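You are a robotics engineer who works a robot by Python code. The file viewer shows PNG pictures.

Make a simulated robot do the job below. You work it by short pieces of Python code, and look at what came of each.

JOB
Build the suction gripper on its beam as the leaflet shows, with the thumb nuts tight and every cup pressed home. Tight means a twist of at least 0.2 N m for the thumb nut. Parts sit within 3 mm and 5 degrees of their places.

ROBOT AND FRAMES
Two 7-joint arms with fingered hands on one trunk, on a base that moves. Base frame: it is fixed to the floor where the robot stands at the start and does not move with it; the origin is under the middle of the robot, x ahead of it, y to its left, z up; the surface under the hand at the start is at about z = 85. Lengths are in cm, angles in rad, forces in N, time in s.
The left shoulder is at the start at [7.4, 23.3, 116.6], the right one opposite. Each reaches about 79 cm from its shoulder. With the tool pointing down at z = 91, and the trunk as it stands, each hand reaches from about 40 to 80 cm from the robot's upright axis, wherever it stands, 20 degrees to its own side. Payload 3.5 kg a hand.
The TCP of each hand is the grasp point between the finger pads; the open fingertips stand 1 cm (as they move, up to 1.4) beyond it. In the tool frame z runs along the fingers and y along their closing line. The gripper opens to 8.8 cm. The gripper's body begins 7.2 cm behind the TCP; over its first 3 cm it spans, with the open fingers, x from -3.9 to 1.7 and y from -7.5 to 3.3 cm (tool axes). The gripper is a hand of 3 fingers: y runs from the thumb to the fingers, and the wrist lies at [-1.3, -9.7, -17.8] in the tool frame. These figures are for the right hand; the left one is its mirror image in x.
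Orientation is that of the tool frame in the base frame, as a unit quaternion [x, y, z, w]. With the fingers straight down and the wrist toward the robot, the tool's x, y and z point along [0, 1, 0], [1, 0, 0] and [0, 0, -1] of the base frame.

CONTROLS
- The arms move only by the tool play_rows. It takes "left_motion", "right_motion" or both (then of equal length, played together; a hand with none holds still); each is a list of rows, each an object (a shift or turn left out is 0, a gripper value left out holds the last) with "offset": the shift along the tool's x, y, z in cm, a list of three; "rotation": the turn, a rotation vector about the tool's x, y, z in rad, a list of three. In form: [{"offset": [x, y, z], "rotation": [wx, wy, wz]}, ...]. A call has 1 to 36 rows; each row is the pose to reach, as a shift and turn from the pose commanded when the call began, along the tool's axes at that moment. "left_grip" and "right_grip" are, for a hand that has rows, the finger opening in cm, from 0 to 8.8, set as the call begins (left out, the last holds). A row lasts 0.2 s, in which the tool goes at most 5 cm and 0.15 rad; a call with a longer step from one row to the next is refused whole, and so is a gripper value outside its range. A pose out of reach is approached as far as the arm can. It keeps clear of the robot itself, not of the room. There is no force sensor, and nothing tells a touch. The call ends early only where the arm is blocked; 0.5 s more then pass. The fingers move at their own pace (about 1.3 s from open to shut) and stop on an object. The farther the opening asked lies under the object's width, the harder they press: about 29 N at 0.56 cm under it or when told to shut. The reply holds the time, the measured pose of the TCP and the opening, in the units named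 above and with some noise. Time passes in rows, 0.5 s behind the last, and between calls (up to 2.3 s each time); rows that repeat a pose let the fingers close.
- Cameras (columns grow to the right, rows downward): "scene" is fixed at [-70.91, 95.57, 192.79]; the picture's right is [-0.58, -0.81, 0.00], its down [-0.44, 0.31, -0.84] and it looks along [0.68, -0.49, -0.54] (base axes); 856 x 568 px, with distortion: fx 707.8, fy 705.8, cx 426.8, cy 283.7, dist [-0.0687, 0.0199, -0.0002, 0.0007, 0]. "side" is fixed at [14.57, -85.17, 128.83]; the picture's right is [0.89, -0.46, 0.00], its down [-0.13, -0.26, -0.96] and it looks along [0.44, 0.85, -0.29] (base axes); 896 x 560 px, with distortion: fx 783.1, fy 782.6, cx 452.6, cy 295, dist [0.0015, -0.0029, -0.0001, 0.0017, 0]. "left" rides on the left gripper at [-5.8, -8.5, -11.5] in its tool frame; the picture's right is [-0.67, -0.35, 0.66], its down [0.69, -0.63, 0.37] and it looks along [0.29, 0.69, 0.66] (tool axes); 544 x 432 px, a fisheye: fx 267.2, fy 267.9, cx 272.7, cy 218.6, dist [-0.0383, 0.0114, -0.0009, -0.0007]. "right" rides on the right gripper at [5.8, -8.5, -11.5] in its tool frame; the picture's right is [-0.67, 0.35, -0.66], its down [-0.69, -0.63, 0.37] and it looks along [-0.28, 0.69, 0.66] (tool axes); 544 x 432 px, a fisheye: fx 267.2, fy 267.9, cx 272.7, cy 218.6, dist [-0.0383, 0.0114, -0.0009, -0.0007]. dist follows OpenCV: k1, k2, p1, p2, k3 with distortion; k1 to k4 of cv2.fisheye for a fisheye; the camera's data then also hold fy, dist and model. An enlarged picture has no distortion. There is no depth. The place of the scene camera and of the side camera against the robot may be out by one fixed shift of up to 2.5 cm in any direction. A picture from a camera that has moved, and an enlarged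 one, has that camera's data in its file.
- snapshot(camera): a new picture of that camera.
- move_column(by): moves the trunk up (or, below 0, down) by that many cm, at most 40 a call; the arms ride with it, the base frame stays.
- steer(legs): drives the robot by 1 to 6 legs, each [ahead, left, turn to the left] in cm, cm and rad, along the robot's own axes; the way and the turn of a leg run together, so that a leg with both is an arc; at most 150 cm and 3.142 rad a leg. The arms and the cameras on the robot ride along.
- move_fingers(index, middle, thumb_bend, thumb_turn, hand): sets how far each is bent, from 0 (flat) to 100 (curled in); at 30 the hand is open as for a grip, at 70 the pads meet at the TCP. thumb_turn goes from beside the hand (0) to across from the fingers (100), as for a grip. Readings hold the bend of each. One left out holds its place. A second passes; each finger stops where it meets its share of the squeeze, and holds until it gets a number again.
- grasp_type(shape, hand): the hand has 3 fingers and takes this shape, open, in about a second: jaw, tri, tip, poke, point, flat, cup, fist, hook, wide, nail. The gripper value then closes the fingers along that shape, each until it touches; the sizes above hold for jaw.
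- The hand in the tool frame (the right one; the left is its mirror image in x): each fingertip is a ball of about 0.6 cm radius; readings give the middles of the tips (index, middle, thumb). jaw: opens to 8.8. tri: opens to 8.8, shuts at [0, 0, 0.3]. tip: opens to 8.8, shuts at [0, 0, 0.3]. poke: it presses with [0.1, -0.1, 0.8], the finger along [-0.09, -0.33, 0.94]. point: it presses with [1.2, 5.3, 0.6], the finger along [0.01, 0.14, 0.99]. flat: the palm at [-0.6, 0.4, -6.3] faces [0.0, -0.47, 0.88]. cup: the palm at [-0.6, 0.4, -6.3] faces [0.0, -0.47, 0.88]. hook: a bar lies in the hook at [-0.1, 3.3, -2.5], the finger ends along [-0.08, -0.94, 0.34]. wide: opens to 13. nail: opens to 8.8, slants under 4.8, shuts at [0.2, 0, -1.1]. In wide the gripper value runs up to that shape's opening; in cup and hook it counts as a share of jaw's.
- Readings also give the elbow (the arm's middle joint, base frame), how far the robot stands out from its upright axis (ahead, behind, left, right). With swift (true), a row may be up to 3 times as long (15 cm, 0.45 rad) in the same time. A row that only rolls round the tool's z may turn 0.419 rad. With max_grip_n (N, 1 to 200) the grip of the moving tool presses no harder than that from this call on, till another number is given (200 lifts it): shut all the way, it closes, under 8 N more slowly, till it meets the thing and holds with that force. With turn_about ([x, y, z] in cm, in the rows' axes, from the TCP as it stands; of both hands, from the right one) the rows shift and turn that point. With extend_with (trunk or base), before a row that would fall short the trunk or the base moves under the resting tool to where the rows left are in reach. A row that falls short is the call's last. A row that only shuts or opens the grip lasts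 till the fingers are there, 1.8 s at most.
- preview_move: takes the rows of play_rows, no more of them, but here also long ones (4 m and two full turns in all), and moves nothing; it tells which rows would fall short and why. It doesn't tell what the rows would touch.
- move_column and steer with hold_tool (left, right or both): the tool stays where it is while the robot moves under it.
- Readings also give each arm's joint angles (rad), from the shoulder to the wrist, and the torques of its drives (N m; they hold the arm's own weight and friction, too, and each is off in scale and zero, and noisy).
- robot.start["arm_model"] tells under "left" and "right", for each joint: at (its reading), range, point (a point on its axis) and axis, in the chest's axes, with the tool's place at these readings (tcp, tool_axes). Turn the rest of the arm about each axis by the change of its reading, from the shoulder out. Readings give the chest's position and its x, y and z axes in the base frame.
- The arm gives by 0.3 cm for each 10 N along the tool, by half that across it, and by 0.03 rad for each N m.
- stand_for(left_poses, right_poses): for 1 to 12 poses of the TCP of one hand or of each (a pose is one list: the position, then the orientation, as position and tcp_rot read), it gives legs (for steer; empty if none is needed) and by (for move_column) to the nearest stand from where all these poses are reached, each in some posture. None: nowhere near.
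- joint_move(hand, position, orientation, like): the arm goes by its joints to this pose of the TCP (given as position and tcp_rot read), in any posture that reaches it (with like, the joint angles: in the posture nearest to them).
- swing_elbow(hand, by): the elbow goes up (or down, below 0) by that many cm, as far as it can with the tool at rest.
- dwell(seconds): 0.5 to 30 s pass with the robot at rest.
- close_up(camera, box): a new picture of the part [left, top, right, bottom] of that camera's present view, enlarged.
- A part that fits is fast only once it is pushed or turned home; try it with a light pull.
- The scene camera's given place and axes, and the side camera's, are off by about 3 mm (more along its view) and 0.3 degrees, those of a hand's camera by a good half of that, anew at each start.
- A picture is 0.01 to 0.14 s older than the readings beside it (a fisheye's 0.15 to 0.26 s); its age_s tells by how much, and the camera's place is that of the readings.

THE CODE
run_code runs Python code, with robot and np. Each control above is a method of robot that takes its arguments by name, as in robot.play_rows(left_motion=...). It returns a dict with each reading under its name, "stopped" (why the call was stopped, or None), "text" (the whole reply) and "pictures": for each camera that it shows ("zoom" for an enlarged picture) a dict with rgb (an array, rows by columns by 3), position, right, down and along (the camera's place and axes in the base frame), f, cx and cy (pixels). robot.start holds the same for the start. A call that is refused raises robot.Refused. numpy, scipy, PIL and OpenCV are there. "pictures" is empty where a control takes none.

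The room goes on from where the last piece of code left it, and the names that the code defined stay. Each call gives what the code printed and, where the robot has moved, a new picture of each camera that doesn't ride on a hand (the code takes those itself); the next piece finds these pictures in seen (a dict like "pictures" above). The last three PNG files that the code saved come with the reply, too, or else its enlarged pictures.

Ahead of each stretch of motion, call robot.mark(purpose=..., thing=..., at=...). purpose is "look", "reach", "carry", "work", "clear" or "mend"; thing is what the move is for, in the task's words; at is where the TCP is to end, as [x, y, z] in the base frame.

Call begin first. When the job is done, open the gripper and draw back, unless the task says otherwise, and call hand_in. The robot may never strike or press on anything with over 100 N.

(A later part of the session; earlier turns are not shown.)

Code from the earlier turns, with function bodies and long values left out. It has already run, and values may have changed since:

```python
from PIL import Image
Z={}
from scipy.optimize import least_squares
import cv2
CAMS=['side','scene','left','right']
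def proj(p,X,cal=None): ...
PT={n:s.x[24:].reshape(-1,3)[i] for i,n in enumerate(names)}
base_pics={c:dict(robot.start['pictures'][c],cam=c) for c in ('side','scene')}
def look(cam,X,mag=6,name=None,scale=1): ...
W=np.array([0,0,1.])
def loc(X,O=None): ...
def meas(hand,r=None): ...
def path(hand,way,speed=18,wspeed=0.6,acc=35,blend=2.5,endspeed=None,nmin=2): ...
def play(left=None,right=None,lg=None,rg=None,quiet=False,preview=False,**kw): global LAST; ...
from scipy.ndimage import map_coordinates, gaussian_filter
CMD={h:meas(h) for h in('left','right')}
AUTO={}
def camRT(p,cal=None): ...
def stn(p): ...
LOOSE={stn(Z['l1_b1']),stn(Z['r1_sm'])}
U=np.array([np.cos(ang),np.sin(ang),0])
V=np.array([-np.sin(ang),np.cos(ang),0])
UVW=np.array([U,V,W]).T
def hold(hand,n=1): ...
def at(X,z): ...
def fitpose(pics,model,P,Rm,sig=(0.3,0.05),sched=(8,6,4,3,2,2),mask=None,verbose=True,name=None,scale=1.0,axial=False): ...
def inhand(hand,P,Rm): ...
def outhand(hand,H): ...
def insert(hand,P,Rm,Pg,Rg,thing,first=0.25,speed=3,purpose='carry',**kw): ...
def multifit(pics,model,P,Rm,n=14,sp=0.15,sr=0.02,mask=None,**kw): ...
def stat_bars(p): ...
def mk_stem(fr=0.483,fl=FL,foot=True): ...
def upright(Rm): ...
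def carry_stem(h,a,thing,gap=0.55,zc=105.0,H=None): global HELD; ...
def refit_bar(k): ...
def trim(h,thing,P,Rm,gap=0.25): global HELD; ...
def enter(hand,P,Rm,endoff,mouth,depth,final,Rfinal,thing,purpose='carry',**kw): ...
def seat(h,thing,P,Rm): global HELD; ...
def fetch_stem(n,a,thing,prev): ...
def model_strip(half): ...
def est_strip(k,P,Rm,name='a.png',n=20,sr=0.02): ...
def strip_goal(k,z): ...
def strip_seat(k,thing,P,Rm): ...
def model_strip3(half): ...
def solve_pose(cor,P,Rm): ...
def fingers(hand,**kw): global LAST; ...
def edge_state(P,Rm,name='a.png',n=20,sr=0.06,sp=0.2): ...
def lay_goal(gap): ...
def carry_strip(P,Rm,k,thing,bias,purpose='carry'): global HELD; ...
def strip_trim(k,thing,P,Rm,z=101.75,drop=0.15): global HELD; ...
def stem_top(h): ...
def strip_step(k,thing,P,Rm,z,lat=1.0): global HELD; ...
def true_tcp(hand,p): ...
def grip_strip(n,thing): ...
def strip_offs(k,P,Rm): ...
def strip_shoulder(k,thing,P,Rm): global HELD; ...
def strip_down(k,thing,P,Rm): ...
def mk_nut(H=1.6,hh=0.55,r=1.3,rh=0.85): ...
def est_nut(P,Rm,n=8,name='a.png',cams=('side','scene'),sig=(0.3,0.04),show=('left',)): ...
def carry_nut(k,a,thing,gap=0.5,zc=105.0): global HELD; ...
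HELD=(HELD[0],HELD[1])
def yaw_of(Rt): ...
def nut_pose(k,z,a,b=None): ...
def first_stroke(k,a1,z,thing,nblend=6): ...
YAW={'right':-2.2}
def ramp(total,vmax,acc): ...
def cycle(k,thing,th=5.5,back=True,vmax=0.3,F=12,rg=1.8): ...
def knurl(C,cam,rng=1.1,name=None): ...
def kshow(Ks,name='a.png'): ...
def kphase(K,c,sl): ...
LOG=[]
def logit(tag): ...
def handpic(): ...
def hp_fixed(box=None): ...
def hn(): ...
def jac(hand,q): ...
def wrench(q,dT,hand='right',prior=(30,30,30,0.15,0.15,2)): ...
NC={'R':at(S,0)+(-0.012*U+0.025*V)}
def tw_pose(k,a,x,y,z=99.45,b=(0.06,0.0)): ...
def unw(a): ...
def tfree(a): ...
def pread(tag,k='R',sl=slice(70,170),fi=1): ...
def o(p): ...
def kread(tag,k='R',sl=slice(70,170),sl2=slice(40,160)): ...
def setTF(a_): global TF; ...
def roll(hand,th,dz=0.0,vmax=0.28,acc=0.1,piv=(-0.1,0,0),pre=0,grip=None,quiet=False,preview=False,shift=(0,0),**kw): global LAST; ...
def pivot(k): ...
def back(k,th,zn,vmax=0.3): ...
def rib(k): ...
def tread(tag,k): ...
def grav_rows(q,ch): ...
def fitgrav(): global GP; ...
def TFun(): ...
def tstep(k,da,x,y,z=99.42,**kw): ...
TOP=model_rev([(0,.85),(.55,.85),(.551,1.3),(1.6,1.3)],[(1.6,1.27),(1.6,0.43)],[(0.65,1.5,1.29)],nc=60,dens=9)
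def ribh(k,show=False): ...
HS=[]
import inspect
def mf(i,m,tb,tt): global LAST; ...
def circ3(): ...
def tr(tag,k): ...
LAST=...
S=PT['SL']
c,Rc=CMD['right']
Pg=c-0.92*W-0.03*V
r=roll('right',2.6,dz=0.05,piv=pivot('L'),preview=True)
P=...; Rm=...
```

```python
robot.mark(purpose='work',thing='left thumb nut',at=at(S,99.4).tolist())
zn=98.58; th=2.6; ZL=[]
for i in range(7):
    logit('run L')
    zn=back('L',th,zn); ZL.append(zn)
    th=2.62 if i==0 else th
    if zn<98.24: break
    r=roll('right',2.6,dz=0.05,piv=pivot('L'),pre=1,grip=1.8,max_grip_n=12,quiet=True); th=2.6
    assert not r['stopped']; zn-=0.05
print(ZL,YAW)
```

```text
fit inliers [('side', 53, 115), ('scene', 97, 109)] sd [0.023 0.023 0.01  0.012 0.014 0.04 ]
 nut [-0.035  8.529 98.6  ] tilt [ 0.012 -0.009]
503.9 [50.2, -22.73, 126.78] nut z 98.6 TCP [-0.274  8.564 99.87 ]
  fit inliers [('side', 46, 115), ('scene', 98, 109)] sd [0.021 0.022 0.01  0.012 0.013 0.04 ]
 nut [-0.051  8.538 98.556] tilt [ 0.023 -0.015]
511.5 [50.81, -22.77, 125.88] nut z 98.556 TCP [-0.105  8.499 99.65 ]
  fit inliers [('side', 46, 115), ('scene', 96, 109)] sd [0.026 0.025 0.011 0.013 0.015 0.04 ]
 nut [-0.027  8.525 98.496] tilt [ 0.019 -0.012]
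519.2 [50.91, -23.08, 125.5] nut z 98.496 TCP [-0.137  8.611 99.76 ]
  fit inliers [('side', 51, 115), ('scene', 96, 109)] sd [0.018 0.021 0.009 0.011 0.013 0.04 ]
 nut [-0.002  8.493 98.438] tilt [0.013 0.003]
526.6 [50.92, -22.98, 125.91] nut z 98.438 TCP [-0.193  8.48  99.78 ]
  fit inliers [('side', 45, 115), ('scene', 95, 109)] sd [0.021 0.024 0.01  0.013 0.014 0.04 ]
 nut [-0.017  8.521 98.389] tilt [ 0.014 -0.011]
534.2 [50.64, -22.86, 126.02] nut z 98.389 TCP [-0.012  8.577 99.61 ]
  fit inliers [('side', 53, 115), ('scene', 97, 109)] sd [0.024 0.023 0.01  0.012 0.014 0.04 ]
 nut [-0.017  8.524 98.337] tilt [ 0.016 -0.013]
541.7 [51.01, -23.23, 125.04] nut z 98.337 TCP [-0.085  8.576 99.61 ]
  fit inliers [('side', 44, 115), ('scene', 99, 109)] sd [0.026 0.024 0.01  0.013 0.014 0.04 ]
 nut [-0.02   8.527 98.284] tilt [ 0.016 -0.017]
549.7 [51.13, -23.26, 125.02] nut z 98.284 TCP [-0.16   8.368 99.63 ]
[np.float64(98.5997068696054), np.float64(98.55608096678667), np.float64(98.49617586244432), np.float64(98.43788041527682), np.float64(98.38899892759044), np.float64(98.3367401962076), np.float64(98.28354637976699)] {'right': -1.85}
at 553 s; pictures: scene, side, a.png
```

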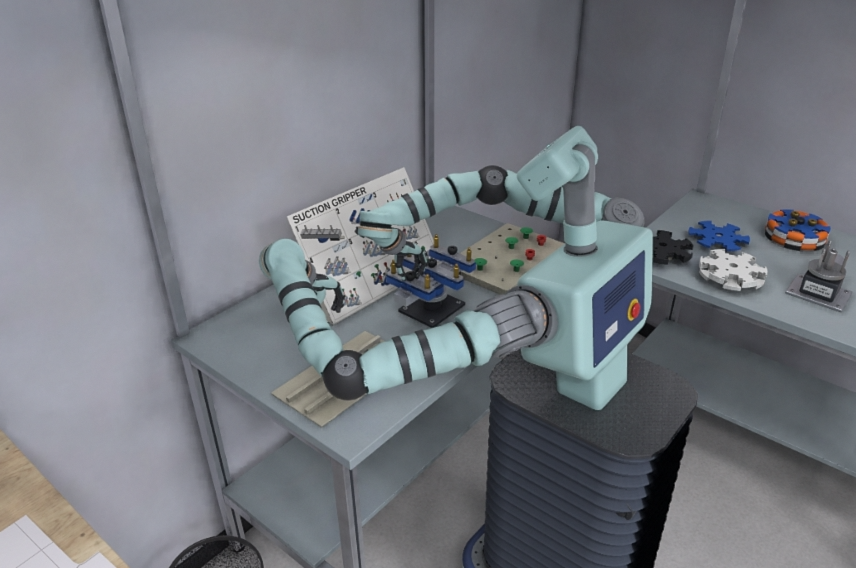

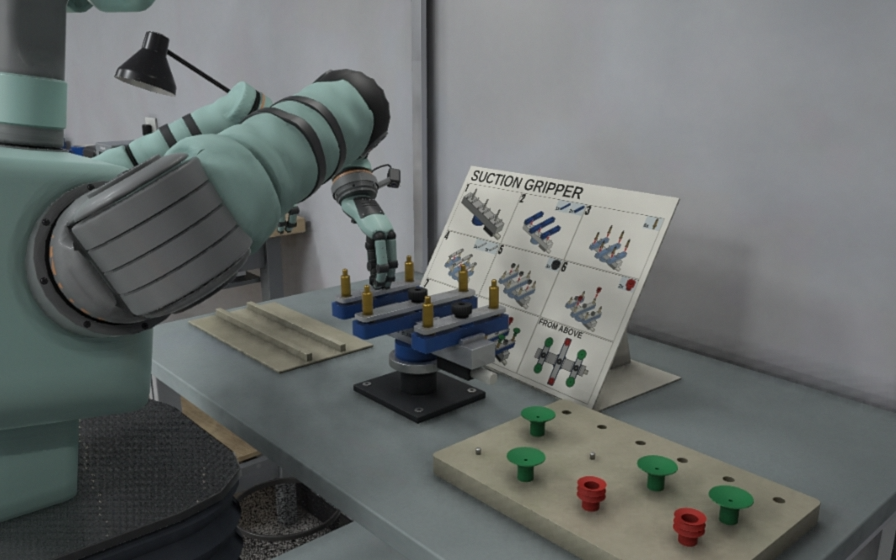

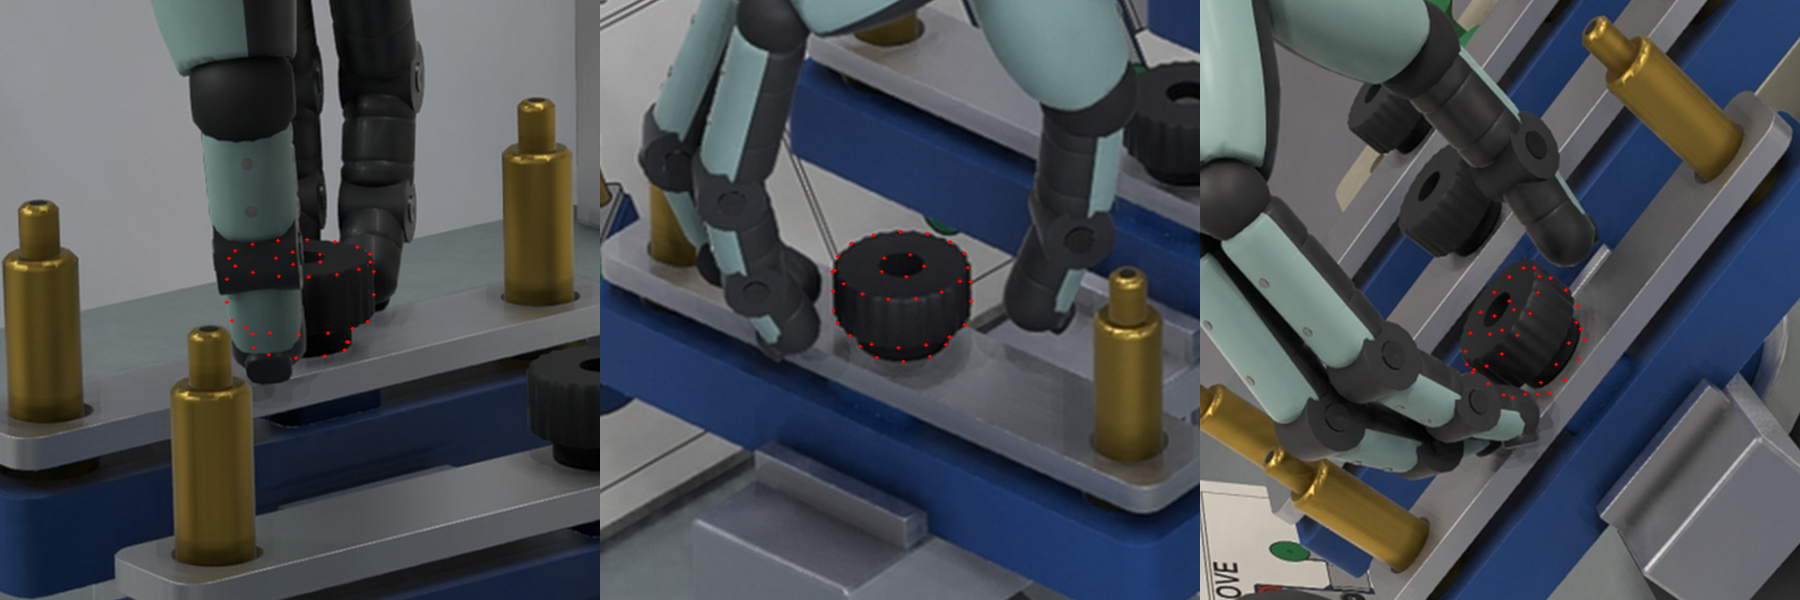

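```python
def tw_est(k):
    w,sd,res=wrench(LAST['right_joint angles'],np.array(LAST['right_joint torques'])-TFun(),prior=(30,30,30,0.12,0.06,2))
    Pm,Rt=meas('right'); r=Rt.T@(at(NC[k],Pm[2])-Pm); return w[5]-(r[0]*w[1]-r[1]*w[0])/100,w,res
# estimates over the logged free-running and free-hand states at this stud
for l in LOG[-15:]:
    tag,q,t,ch,(Pm,Rt),_=l; w,sd,res=wrench(q,t-grav_rows(q,ch)@GP,prior=(30,30,30,0.12,0.06,2)); r=Rt.T@(at(NC['L'],Pm[2])-Pm)
    print(tag,'F',w[:3].round(1),'twist',round(w[5]-(r[0]*w[1]-r[1]*w[0])/100,3),'j7',t[6],'res',res.round(2))
robot.mark(purpose='look',thing='left thumb nut',at=CMD['right'][0].tolist())
play(right=hold('right'),rg=0,max_grip_n=200,quiet=True); tr('cal0','L')
tstep('L',0.0,-0.3,-0.85,z=CMD['right'][0][2]); tr('cal1','L')
```

```text
free M F [ 0.1  1.4 -0.1] twist -0.022 j7 -0.05 res [-0.04  0.19 -0.04 -0.08  0.03 -0.01 -0.  ]
run L F [-1.6  1.9  5.1] twist 0.004 j7 -0.05 res [-0.09  0.29  0.23  0.15  0.01 -0.02  0.  ]
free L F [ 0.6 -0.3 -0.1] twist -0.001 j7 0.03 res [-0.45  0.22  0.29  0.22 -0.06  0.01  0.  ]
run L F [-2.5  1.8 -0.7] twist -0.002 j7 -0.04 res [ 0.06 -0.37 -0.25 -0.23 -0.02  0.03 -0.  ]
free L F [-0.1 -1.3 -1.3] twist 0.014 j7 0.03 res [ 0.09  0.18 -0.18  0.07  0.   -0.03  0.  ]
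run L F [-2.1  1.1  1.6] twist 0.025 j7 -0.03 res [-0.09 -0.31  0.04 -0.18 -0.05  0.04 -0.  ]
free L F [0.1 0.8 0.8] twist 0.004 j7 0.01 res [-0.04 -0.17  0.13  0.05 -0.04  0.04 -0.  ]
run L F [-1.8  1.3  0.8] twist -0.003 j7 -0.04 res [-0.13 -0.06  0.08 -0.14 -0.02  0.02 -0.  ]
free L F [-0.2 -0.2 -0. ] twist -0.054 j7 -0.02 res [-0.47  0.35  0.23 -0.06  0.04 -0.04 -0.  ]
run L F [-2.7  1.   1.6] twist 0.072 j7 0.0 res [ 0.03 -0.19 -0.03 -0.03 -0.02  0.02 -0.  ]
free L F [-0.3 -1.  -1.4] twist 0.056 j7 0.06 res [-0.14  0.2   0.01  0.    0.02 -0.03  0.  ]
run L F [-0.9  0.8  0.3] twist 0.06 j7 0.06 res [-0.03 -0.26  0.2   0.06 -0.07  0.03  0.  ]
free L F [-0.1 -0.1 -0.3] twist -0.023 j7 0.01 res [-0.49  0.36  0.23 -0.08  0.05 -0.04 -0.  ]
run L F [-1.1  2.   1.7] twist -0.024 j7 -0.05 res [-0.31 -0.03  0.21 -0.3  -0.03  0.04 -0.01]
free L F [ 0.1 -0.  -0.3] twist 0.008 j7 0.04 res [-0.57  0.39  0.28  0.13 -0.01 -0.03  0.  ]
cal0 -1.85 ribs {'scene': (0.024, 54), 'side': (-0.0, 0)} F [-3.3  2.  -0.6] twist -0.03 nut [-0.05 -0.04] trail [ 20. -30.  -7.] thumb x 0.12 z 99.4 j7 -0.09
     [62.0, 63.0, 61.0, 100.0] [[0.49, 1.49, 0.3], [-0.9, 1.42, 0.33], [0.12, -1.48, 0.15]] [0.42, 0.66, -0.09] cmd-meas [ 0.01  0.   -0.04] circle, lead (array([-0.13,  0.06]), np.float64(1.56), array([-24.,  29.,   9.]))
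cal1 -1.85 ribs {'scene': (-0.099, 61), 'side': (-0.0, 0)} F [ -9.  -10.5  -1.8] twist -0.06 nut [0.06 0.31] trail [ 16. -41. -13.] thumb x 0.4 z 99.45 j7 -0.38
     [58.0, 61.0, 62.0, 100.0] [[0.47, 1.78, 0.33], [-1.01, 1.54, 0.24], [0.4, -1.2, 0.13]] [1.95, 0.81, -0.38] cmd-meas [-0.3  -0.52  0.01] circle, lead (array([-0.05,  0.3 ]), np.float64(1.57), array([-19.,  38.,  17.]))
at 555 s; pictures: scene, side, 2082_zoom.png, 2083_zoom.png, 2084_zoom.png
```

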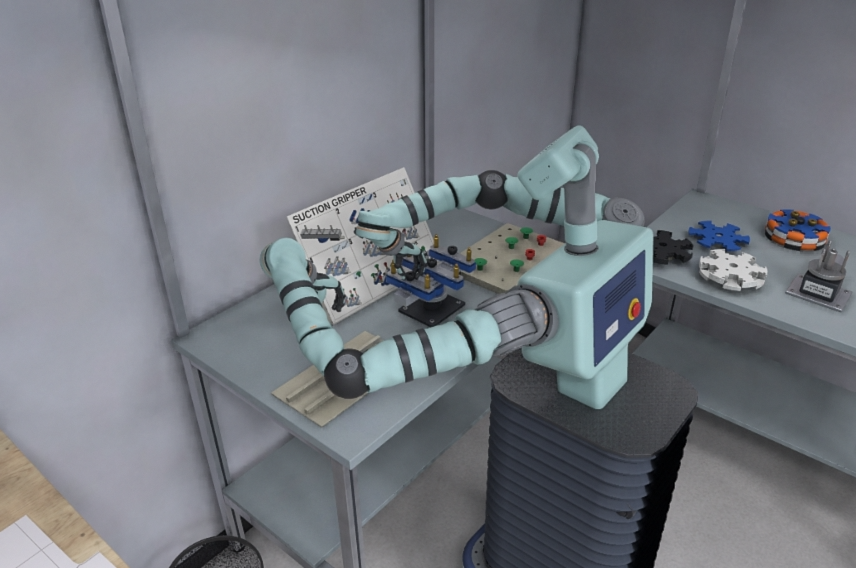

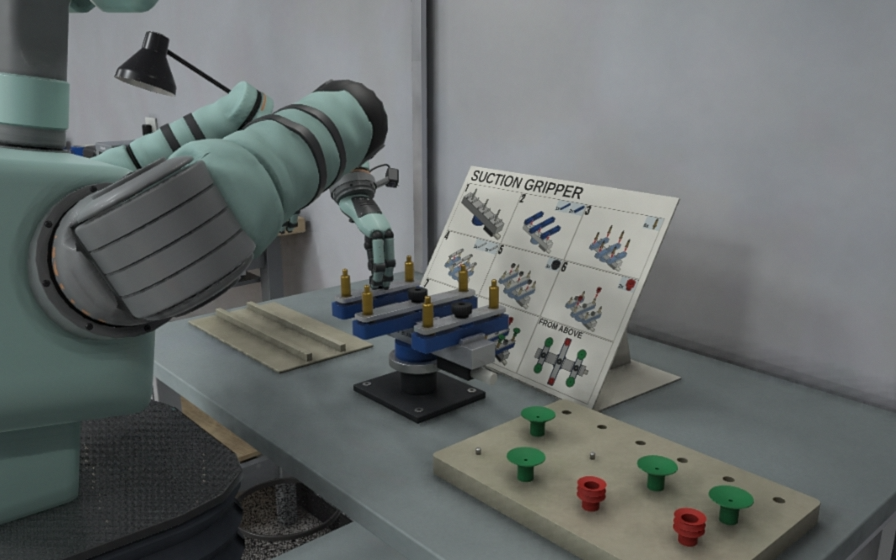

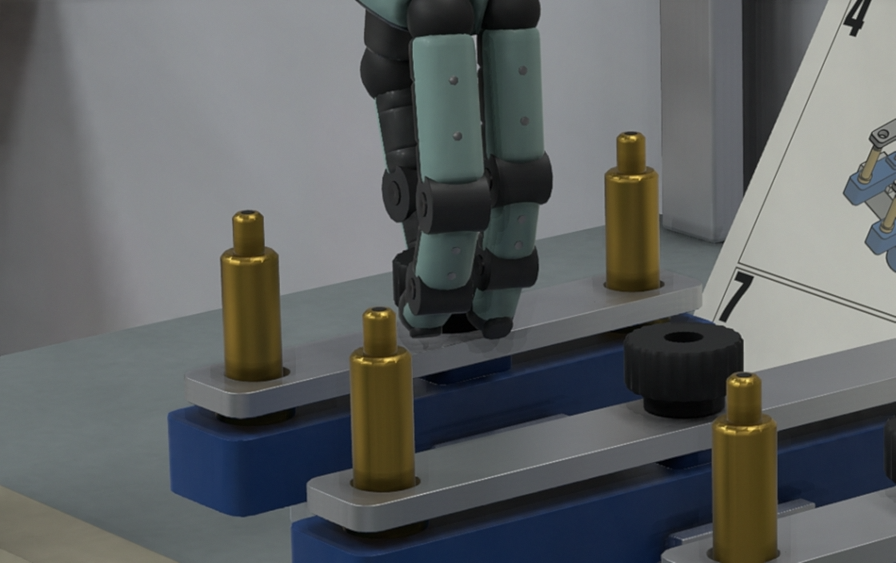

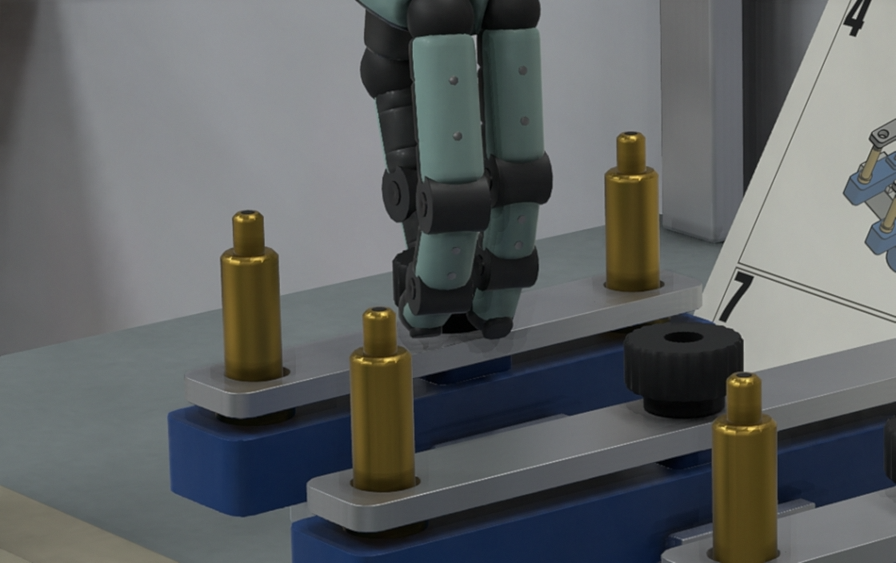

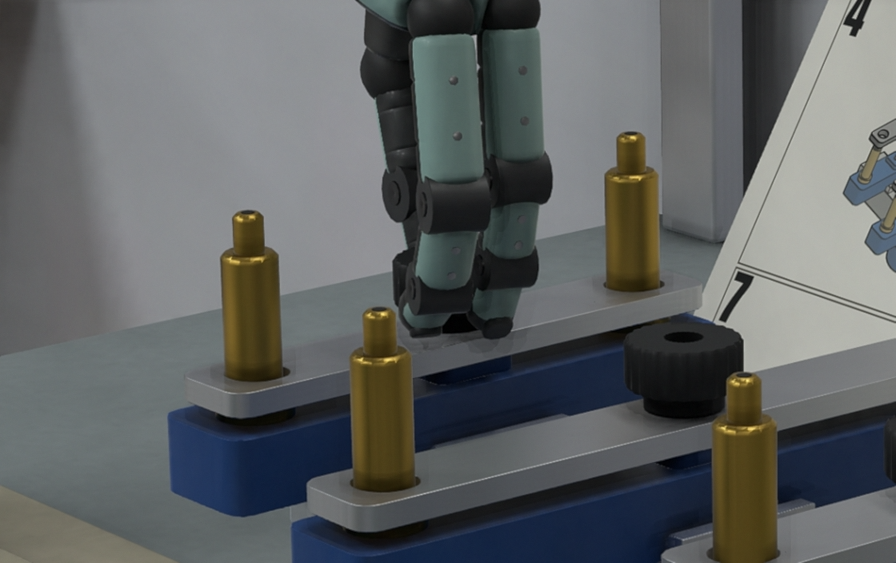

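```python
CAL=[tw_est('L')[0]]
for i in range(3):
    LAST=robot.dwell(seconds=0.5); logit('cal'); t,w,res=tw_est('L'); CAL.append(t); print(round(t,3),w.round(2),res.round(2))
print(np.mean(CAL))
robot.mark(purpose='work',thing='left thumb nut',at=at(S,99.5).tolist())
c=tw_pose('L',-1.85,0.1,0,z=99.45); play(right=[((c[0]+CMD['right'][0])/2,c[1]),c],rg=3.4,quiet=True); YAW['right']=-1.85
zn=back('L',2.6,98.3); print(YAW, rib('L'))
```

```text
0.002 [ -8.99 -10.93  -1.69   0.01  -0.01   0.03] [-0.14  0.11  0.22  0.01 -0.01  0.01 -0.  ]
-0.065 [ -8.89 -11.56  -1.34  -0.01   0.    -0.05] [-0.08 -0.09  0.1  -0.06 -0.03  0.02 -0.  ]
-0.046 [ -9.06 -12.81  -0.6   -0.03  -0.01  -0.03] [-0.23 -0.24  0.18 -0.3  -0.07  0.06 -0.01]
-0.04306521243039526
Traceback (most recent call last):
  File "code97", line 3, in est_nut
    fx=[look(c,P+W*.8,6) for c in cams]
        ~~~~^^^^^^^^^^^^
  File "code9", line 16, in look
    u,v=distort(cam,p,X); W,H=SIZE[cam]
        ~~~~~~~^^^^^^^^^
  File "code9", line 4, in distort
    R,t=camRT(p); q=(np.asarray(X,float)-t)@R
        ~~~~~^^^
  File "code20", line 5, in camRT
    R=p['R0']; c=(cal or CAL)[p['cam']]
                 ~~~~~~~~~~~~^^^^^^^^^^
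TypeError: list indices must be integers or slices, not str
at 560 s; pictures: scene, side
```

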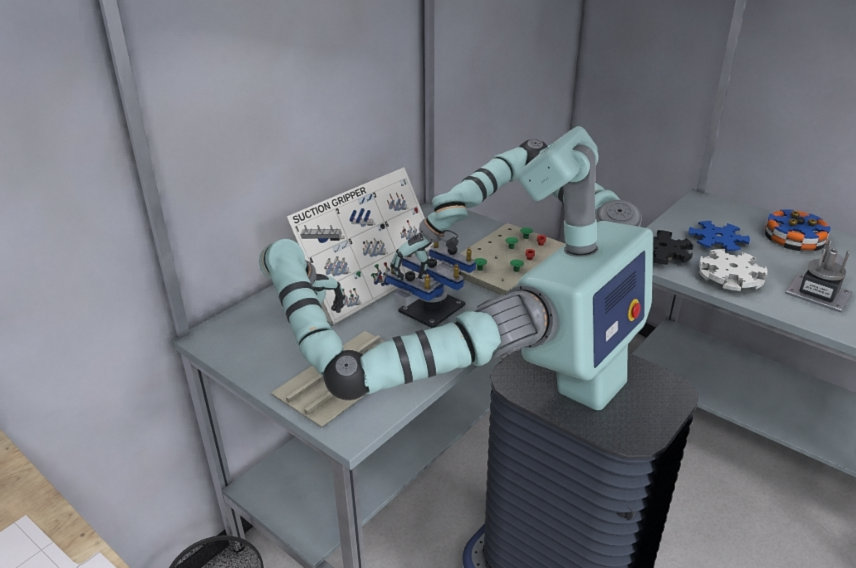

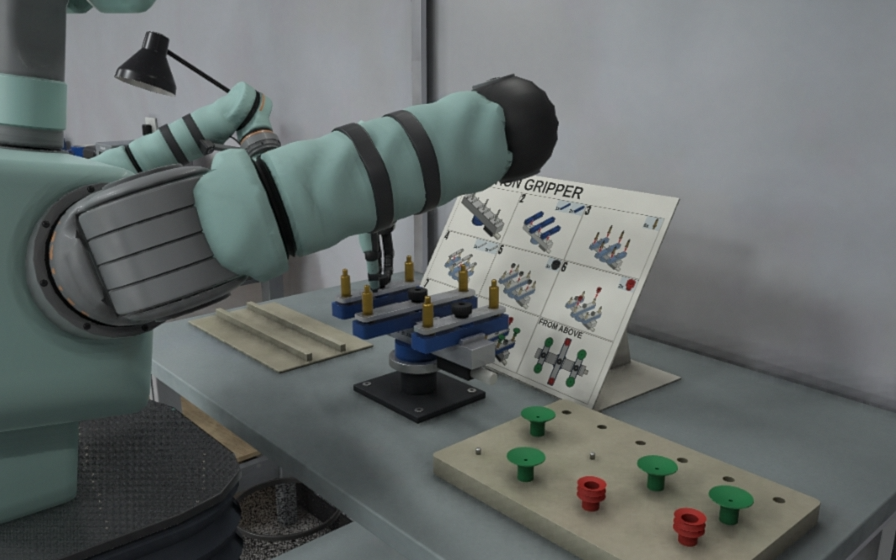

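```python
BIAS=list(CAL)
import linecache,re
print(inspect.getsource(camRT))
srcs={}
for i in range(0,200):
    l=linecache.getlines(f'code{i}')
    if l: srcs[i]=''.join(l)
print(sorted(srcs))
for i,s in srcs.items():
    for ln in s.split('\n'):
        if re.search(r'\bCAL\w*',ln): print(i,ln[:260])
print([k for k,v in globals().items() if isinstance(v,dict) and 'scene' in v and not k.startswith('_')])
```

```text
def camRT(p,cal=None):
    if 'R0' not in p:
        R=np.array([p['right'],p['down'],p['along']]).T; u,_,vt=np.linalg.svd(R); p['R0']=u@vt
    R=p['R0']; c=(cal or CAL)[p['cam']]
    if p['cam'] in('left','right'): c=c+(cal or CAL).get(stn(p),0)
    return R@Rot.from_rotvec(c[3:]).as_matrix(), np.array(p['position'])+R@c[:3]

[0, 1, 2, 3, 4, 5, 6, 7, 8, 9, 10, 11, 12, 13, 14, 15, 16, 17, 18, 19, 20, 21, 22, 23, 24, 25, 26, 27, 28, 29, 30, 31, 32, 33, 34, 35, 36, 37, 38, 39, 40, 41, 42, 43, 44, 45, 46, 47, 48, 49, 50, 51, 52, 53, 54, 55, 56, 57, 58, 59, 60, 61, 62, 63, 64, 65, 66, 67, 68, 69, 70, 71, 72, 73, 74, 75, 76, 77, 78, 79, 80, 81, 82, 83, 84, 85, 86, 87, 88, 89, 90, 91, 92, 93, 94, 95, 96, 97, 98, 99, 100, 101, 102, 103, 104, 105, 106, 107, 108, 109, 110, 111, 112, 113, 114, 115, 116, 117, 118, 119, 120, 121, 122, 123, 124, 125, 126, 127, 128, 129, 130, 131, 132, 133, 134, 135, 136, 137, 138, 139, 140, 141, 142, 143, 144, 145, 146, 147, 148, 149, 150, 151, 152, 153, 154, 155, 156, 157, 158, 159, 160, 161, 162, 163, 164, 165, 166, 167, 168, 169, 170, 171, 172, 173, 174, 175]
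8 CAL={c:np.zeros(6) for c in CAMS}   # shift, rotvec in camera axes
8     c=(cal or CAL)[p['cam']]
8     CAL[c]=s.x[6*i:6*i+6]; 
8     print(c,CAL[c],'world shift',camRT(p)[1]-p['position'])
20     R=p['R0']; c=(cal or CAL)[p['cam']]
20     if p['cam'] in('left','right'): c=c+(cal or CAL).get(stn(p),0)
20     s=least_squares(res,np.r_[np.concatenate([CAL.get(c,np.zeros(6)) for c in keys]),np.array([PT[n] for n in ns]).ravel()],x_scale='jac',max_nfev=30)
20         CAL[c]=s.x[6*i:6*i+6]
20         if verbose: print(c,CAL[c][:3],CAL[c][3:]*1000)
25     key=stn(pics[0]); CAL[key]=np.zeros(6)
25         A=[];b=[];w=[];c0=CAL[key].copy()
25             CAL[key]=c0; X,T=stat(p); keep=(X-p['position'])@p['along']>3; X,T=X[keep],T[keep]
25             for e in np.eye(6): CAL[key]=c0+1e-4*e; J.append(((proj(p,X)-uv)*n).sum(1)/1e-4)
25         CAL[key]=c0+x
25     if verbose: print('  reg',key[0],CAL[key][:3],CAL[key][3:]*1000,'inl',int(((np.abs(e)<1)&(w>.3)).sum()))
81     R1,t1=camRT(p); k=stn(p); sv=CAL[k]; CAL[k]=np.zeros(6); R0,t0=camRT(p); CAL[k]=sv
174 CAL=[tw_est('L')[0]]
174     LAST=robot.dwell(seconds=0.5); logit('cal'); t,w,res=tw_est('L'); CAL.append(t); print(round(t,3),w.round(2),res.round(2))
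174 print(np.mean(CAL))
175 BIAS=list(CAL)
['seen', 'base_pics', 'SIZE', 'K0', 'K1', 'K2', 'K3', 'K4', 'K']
at 560 s; pictures: none, as the robot has not moved
```

```python
for i,s_ in srcs.items():
    if 20<i<174:
        for ln in s_.split('\n'):
            if re.search(r"PT\[[^\]]*\]\s*[-+]?=[^=]",ln) or re.search(r"\b(AUTO|Z)\[[^\]]*\]\s*=[^=]",ln) or re.search(r'\b(ps|pc)\s*=[^=]',ln): print(i,ln[:200])
CAL={c:np.zeros(6) for c in CAMS}
def resect():
    ks=[k for k in AUTO if AUTO[k]]
    S_=sorted({stn(Z[k]) for k in ks if Z[k]['cam'] in('left','right')}); keys=CAMS+S_
    uv={k:np.array(list(AUTO[k].values())) for k in ks}; Xk={k:np.array([PT[n] for n in AUTO[k]]) for k in ks}
    cnt={}
    for k in ks:
        for n in AUTO[k]: cnt[(stn(Z[k]),n)]=cnt.get((stn(Z[k]),n),0)+1
    wt={k:np.array([1/np.sqrt(cnt[(stn(Z[k]),n)])/(1.0 if n[0]=='S' else 0.4) for n in AUTO[k]])[:,None] for k in ks}
    camRT(base_pics['side']);camRT(base_pics['scene'])
    def res(x):
        cal={c:x[6*i:6*i+6] for i,c in enumerate(keys)}; r=[]
        for k in ks:
            e=(proj(Z[k],Xk[k],cal)-uv[k])*wt[k]; a=np.linalg.norm(e,axis=1,keepdims=True)+1e-9
            r.append((e*np.sqrt(4*np.log1p(a*a/4))/a).ravel())
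        for c in keys:
            s=(1.5,0.004) if c in('side','scene') else (0.12,0.002) if c in CAMS else (0.2,0.003) if c in LOOSE else (0.04,0.0012)
            r.append(cal[c]/np.repeat(s,3))
        r.append((base_pics['side']['R0']@cal['side'][:3]-base_pics['scene']['R0']@cal['scene'][:3])/0.35)
        return np.concatenate(r)
    s=least_squares(res,np.zeros(6*len(keys)),x_scale='jac',max_nfev=200)
    for i,c in enumerate(keys):
        CAL[c]=s.x[6*i:6*i+6]
        if c in CAMS: print(c,CAL[c][:3],CAL[c][3:]*1000)
    print('rms',np.sqrt(np.mean(s.fun**2)),s.status,s.nfev)
resect()
import copy; CAL_KEEP=copy.deepcopy(CAL)
for k,z in (('R',98.13),('M',98.14),('L',98.23)):
    est_nut(at(PT['S'+k],z),UVW,n=4)
print({k:loc(at(v,0)) for k,v in NC.items()}); print(rib('M'),rib('R'),rib('L'),YAW)
```

```text
21 Z['t1']=look('left',PT['B1c'],2.5,'b.png',1.5)
21 Z['t2']=look('side',PT['B1c'],6,'c.png')
24 for n in obsW: PT[n]=tri(obsW[n]); print(n,loc(PT[n]))
25 PT['Wnl']=tri(obsW['Wnl'][:-1]); print(loc(PT['Wnl']))
112     ps=[look(cam,C+W*1.1,6) for _ in range(3)]; p=ps[0]
151     Cc=at(NC[k],98.13); ps=[look('right',Cc+W*1.2,5) for _ in range(3)]; p=ps[0]
152     Cc=at(NC[k],98.13); ps=[look('right',Cc+W*1.2,5) for _ in range(3)]; p=ps[0]
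side [0.356 0.084 1.441] [ 2.189  0.765 -2.208]
scene [-1.096  0.099  0.641] [ 0.732 -4.88   2.271]
left [0.143 0.152 0.086] [-0.693  1.406 -0.784]
right [ 0.085 -0.021 -0.226] [-0.366  0.584 -0.17 ]
rms 0.3508824816752822 2 15
  fit inliers [('side', 75, 115), ('scene', 70, 107)] sd [0.017 0.021 0.009 0.01  0.01  0.04 ]
 nut [ 0.026 -8.526 98.127] tilt [-0.007  0.025]
  fit inliers [('side', 75, 114), ('scene', 83, 108)] sd [0.019 0.02  0.008 0.009 0.012 0.04 ]
 nut [-0.004  0.008 98.143] tilt [0.009 0.004]
  fit inliers [('side', 40, 115), ('scene', 99, 109)] sd [0.027 0.025 0.011 0.013 0.014 0.04 ]
 nut [-0.033  8.527 98.235] tilt [ 0.02  -0.014]
{'R': array([-0.011, -8.473,  0.   ]), 'M': array([-0.03,  0.02,  0.  ]), 'L': array([-0.021,  8.517,  0.   ])}
{'scene': (np.float64(0.123), 14), 'side': (np.float64(0.073), 61)} {'scene': (np.float64(0.081), 53), 'side': (np.float64(-0.001), 72)} {'scene': (np.float64(-0.08), 67), 'side': (np.float64(-0.01), 10)} {'right': 0.75}
at 560 s; pictures: a.png
```

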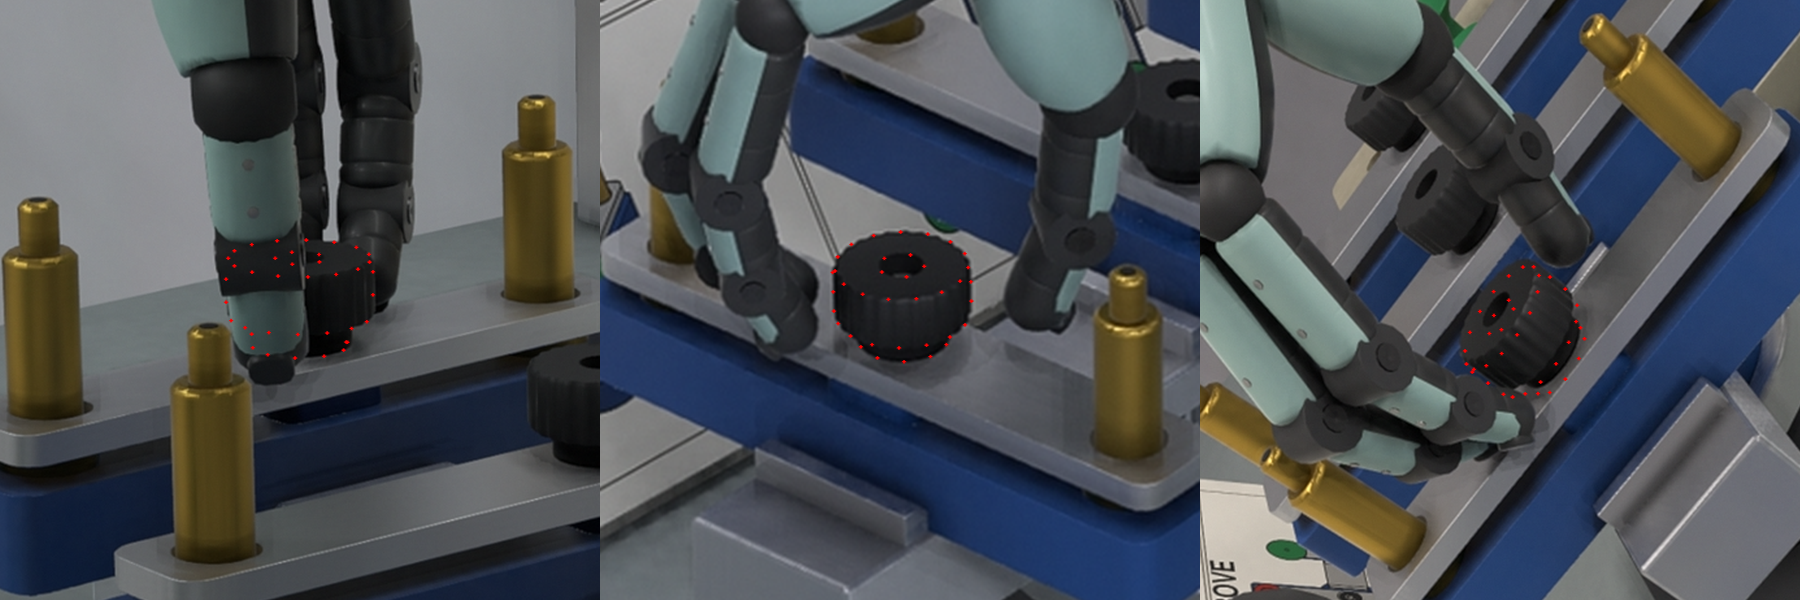

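```python
robot.mark(purpose='work',thing='left thumb nut',at=at(S,99.45).tolist())
r=roll('right',2.6,dz=0.05,piv=pivot('L'),pre=1,grip=1.8,max_grip_n=12,quiet=True); logit('run L'); print(tw_est('L')[:2])
zn=back('L',2.6,98.18+0.15); print(YAW,rib('L'),ribh('L'),ribh('L'))
p=look('left',at(NC['L'],99.2),6); q=look('right',at(NC['L'],99.2),5)
Image.fromarray((255*(np.hstack([p['rgb'],q['rgb']])/255.)**0.5).astype(np.uint8)).save('b.png')
```

```text
(np.float64(0.03781761022012417), array([-1.841,  0.667, -0.236,  0.017,  0.009,  0.039]))
  fit inliers [('side', 44, 115), ('scene', 103, 109)] sd [0.025 0.023 0.01  0.012 0.014 0.04 ]
 nut [-0.031  8.522 98.186] tilt [ 0.022 -0.012]
568.1 [51.89, -23.51, 122.88] nut z 98.186 TCP [-0.174  8.434 99.42 ]
{'right': 0.75} {'scene': (np.float64(-0.009), 70), 'side': (np.float64(0.041), 17)} (-0.068, 1.3) (-0.067, 1.3)
at 568 s; pictures: scene, side, a.png, b.png
```

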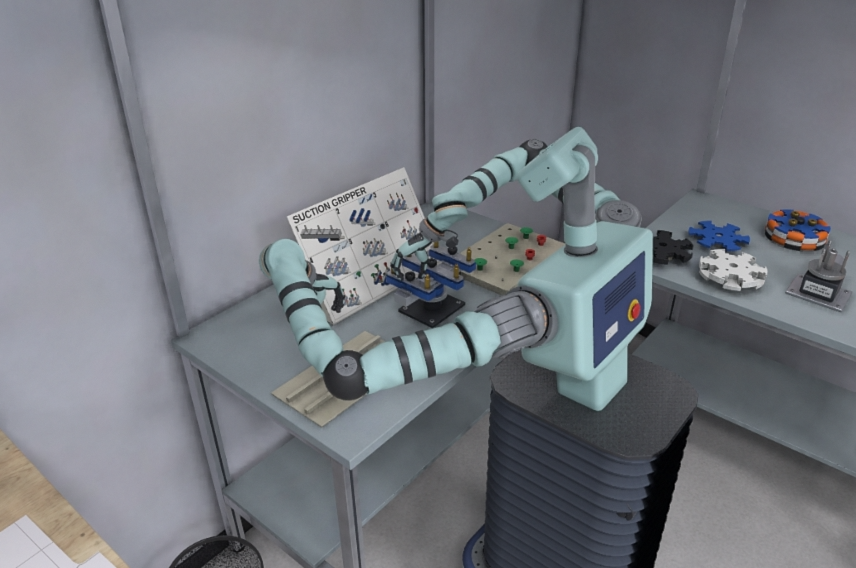

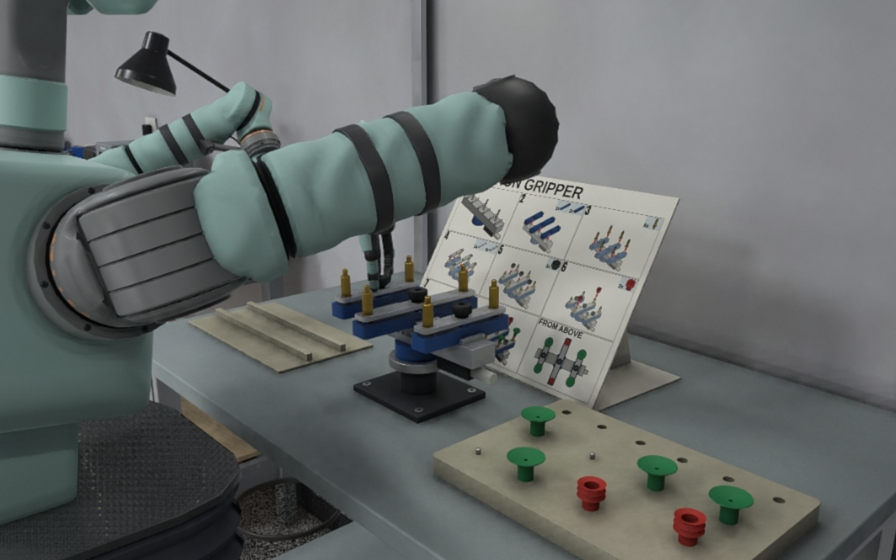

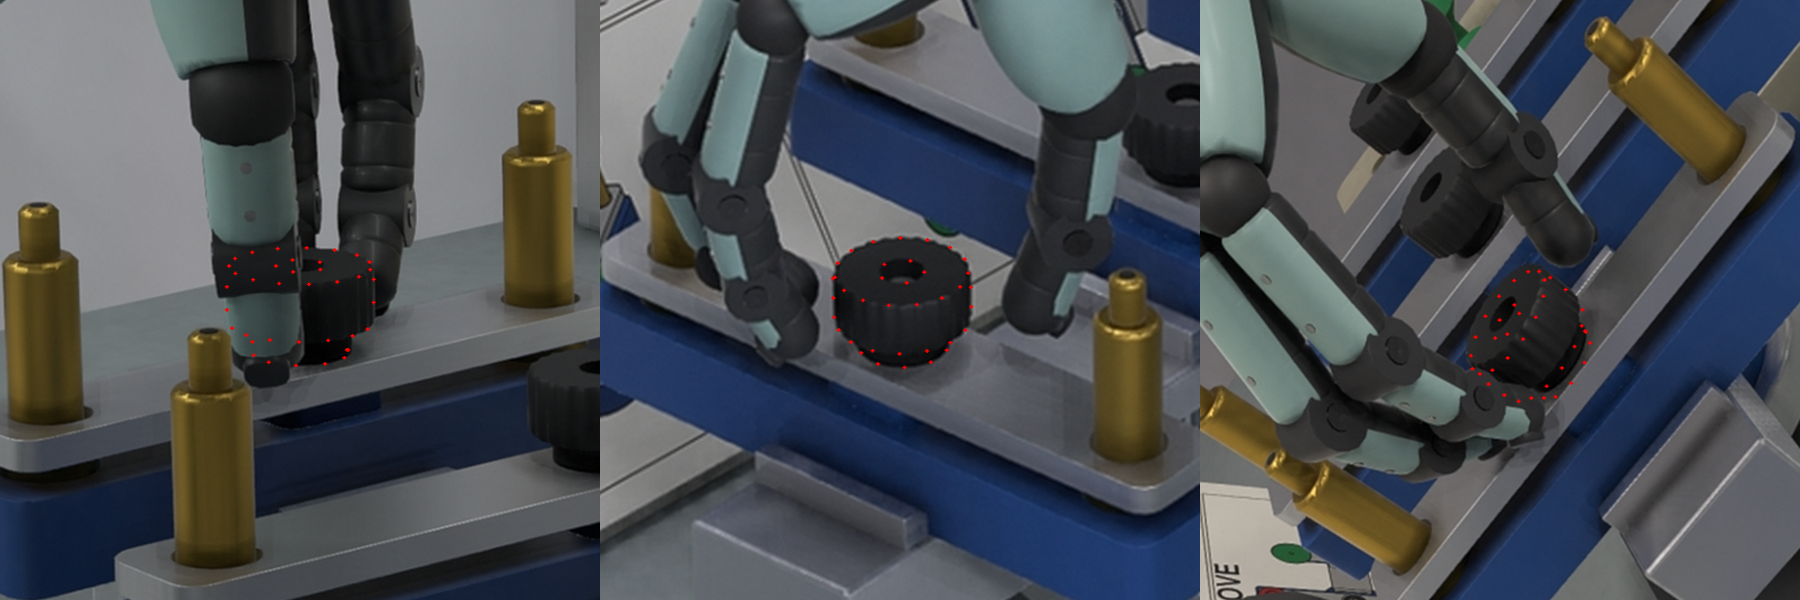

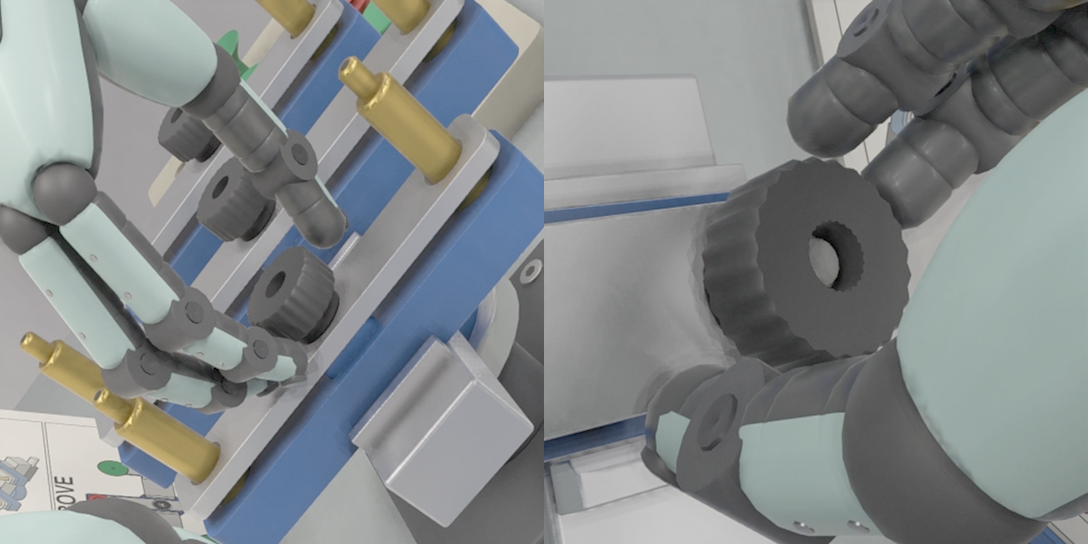

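```python
def ribs_hand(k,cam,zn=98.15,rng=(-0.7,0.7)):
    Cc=at(NC[k],zn); ps_=[look(cam,Cc+W*1.2,5 if cam=='right' else 6) for _ in range(3)]; p=ps_[0]
    g=np.mean([x['rgb'].astype(float).mean(2) for x in ps_],0); q=dict(p,rgb=(255*(np.mean([x['rgb'] for x in ps_],0)/255.)**0.5).astype(np.uint8))
    P1,R1=multifit([q],TOP,Cc,UVW,n=10,sp=0.12,sr=0.0,sig=(0.15,0.002)); P1,R1=fitpose([q],TOP,P1,UVW,sig=(0.1,0.002),sched=(4,3,3),verbose=False)
    cp=camRT(p)[1]; d=(cp-P1)@UVW; a0=np.arctan2(d[1],d[0]); A=a0+np.linspace(-1.1,1.1,220)
    I=np.array([map_coordinates(g,proj(p,P1+1.28*(np.cos(A)[:,None]*U+np.sin(A)[:,None]*V)+z*W).T[::-1],order=1) for z in np.linspace(0.8,1.4,12)])
    Pm,Rt=meas('right'); pts=[]
    for t in np.array(LAST['right_fingertips']):
        s=np.sign(t[1]); kn=[t,t+[0,1.0*s,-1.7],t+[0,1.5*s,-4]]
        for p0,p1 in zip(kn,kn[1:]): pts+=[Pm+Rt@(p0+(p1-p0)*u) for u in np.linspace(0,1,5)]
    pts=np.array(pts); X=P1+1.3*(np.cos(A)[:,None]*U+np.sin(A)[:,None]*V)+1.1*W; D=cp-X; D/=np.linalg.norm(D,axis=1,keepdims=True)
    R_=pts[None]-X[:,None]; s=np.maximum((R_*D[:,None]).sum(2),0); dist=np.linalg.norm(R_-s[...,None]*D[:,None],axis=2).min(1)
    y=np.log(I.mean(0)+3); m=gaussian_filter(((dist>0.95)&(I.max(0)<70))*1.0,5)**3*np.sqrt(np.hanning(len(A)))
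    y=y-gaussian_filter(y*m,12)/np.maximum(gaussian_filter(m,12),1e-6); z=np.sum(y*m*np.exp(-24j*A))
    HS.append(cv2.resize(np.clip((I-5)*5,0,255).astype(np.uint8),(480,40)))
    return round(float(-np.angle(z)/24),3),round(float(abs(z))*10)
RAMP=[]
def rd(tag,k='L'):
    logit(tag); t,w,res=tw_est(k); ph=rib(k); a=unw(yaw_of(meas('right')[1])); o=dict(a=a,t=t,F=w[:3],scene=ph['scene'],side=ph['side'],r=ribs_hand(k,'right'),l=ribs_hand(k,'left'),rim=ribh(k),tips=LAST['right_fingertips'],lead=circ3())
    RAMP.append(o); f=lambda v:'%6.3f/%-3d'%(v[0],v[1]*(10 if v is o['rim'] else 1))
    print(tag,'a %.2f T %.2f'%(a,t),'F',w[:3].round(1),'sc',f(o['scene']),'sd',f(o['side']),'r',f(o['r']),'l',f(o['l']),'rim',f(o['rim']),'lead',o['lead'][2],'c',o['lead'][0],'x',[p[0] for p in o['tips']],'z',round(meas('right')[0][2],2))
rd('free'); rd('free')
```

```text
free a 0.75 T -0.02 F [-0.  -0.3  0.1] sc -0.008/68  sd  0.041/16  r -0.088/48  l  0.012/62  rim -0.066/13  lead [-18.  18.   7.] c [-0.26 -0.02] x [0.5, -1.01, 0.02] z 99.42
free a 0.75 T -0.02 F [-0.  -0.3  0.1] sc -0.007/66  sd  0.039/17  r -0.089/47  l  0.014/61  rim -0.068/12  lead [-18.  18.   7.] c [-0.26 -0.02] x [0.5, -1.01, 0.02] z 99.42
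at 568 s; pictures: 2194_zoom.png, 2196_zoom.png, 2198_zoom.png
```

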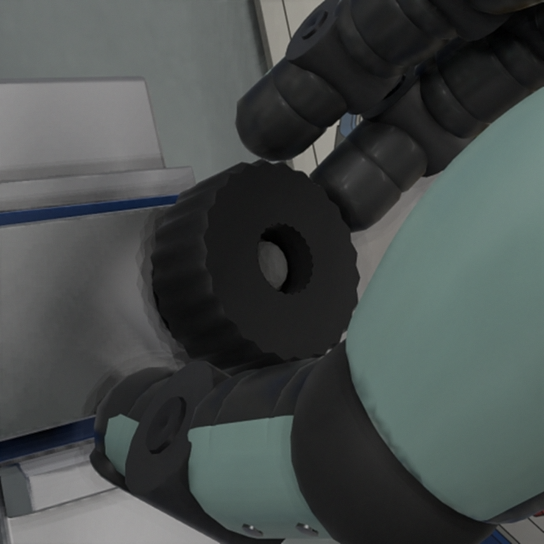

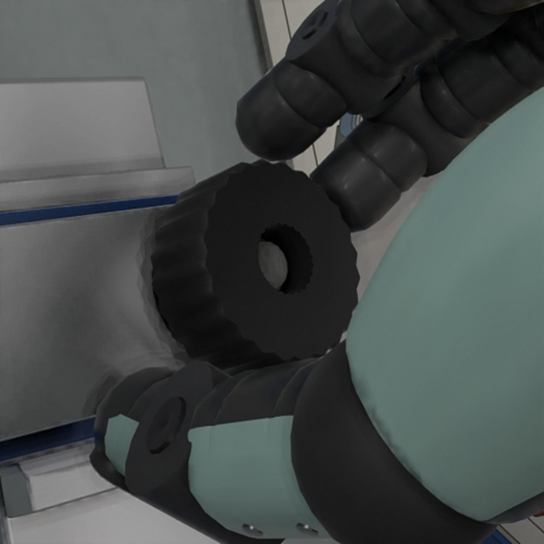

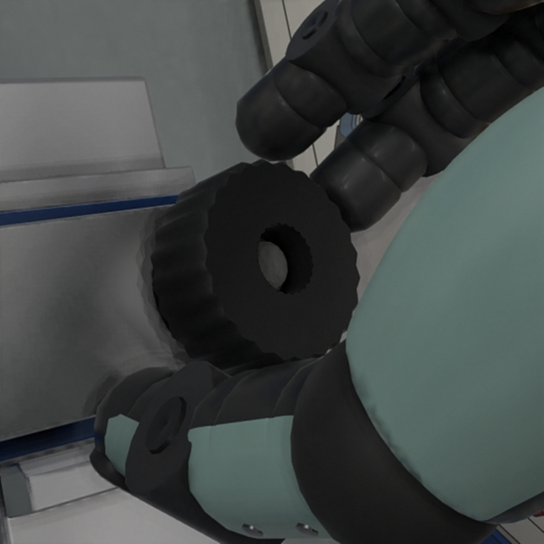

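```python
RB=2*np.pi/24; ZG=99.5
robot.mark(purpose='work',thing='left thumb nut',at=at(S,ZG).tolist())
play(right=[tw_pose('L',0.75,0.1,0,z=ZG)],rg=0,max_grip_n=200,quiet=True); rd('grip')
def lagging():
    return RAMP[-1]['t']>0.07 and RAMP[-2]['t']>0.04
roll('right',4*RB,dz=0.02,piv=(-0.1,0,0),quiet=True); rd('s')
for i in range(4):
    tstep('L',RB,0.1,0,z=ZG-0.03); rd('s')
    if lagging(): break
Image.fromarray(look('right',at(NC['L'],99.2),4)['rgb']).save('a.png')
```

```text
grip a 0.75 T 0.02 F [-0.8 -1.4 -0.5] sc -0.009/31  sd  0.043/17  r  0.076/25  l -0.052/6   rim -0.079/9   lead [-36.  29.   8.] c [-0.13  0.14] x [0.79, -0.87, 0.09] z 99.38
s a -0.30 T 0.06 F [-4.2 -0.2 -1.1] sc -0.011/10  sd -0.129/67  r  0.130/14  l  0.009/25  rim -0.072/16  lead [-32.  25.  12.] c [-0.23  0.1 ] x [0.59, -0.87, 0.09] z 99.27
s a -0.55 T 0.02 F [-2.4 -1.1 -1.8] sc  0.108/14  sd  0.129/95  r  0.117/15  l  0.008/13  rim -0.070/14  lead [-32.  24.  11.] c [-0.23  0.07] x [0.59, -0.87, 0.07] z 99.53
s a -0.82 T 0.00 F [-4.5  2.6 -2.1] sc -0.047/14  sd  0.124/91  r  0.106/15  l -0.012/3   rim -0.100/13  lead [-31.  23.  17.] c [-0.24  0.03] x [0.59, -0.87, 0.24] z 99.53
s a -1.08 T 0.00 F [-4.5  2.9 -0.8] sc -0.080/16  sd  0.117/50  r  0.108/21  l  0.129/4   rim -0.091/23  lead [-31.  27.  17.] c [-0.24  0.03] x [0.59, -0.96, 0.24] z 99.36
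s a -1.34 T 0.03 F [-5.5  2.6 -2.6] sc -0.043/19  sd -0.115/5   r  0.120/20  l -0.068/5   rim -0.097/18  lead [-33.  28.  17.] c [-0.28  0.06] x [0.59, -1.04, 0.17] z 99.43
at 575 s; pictures: scene, side, a.png
```

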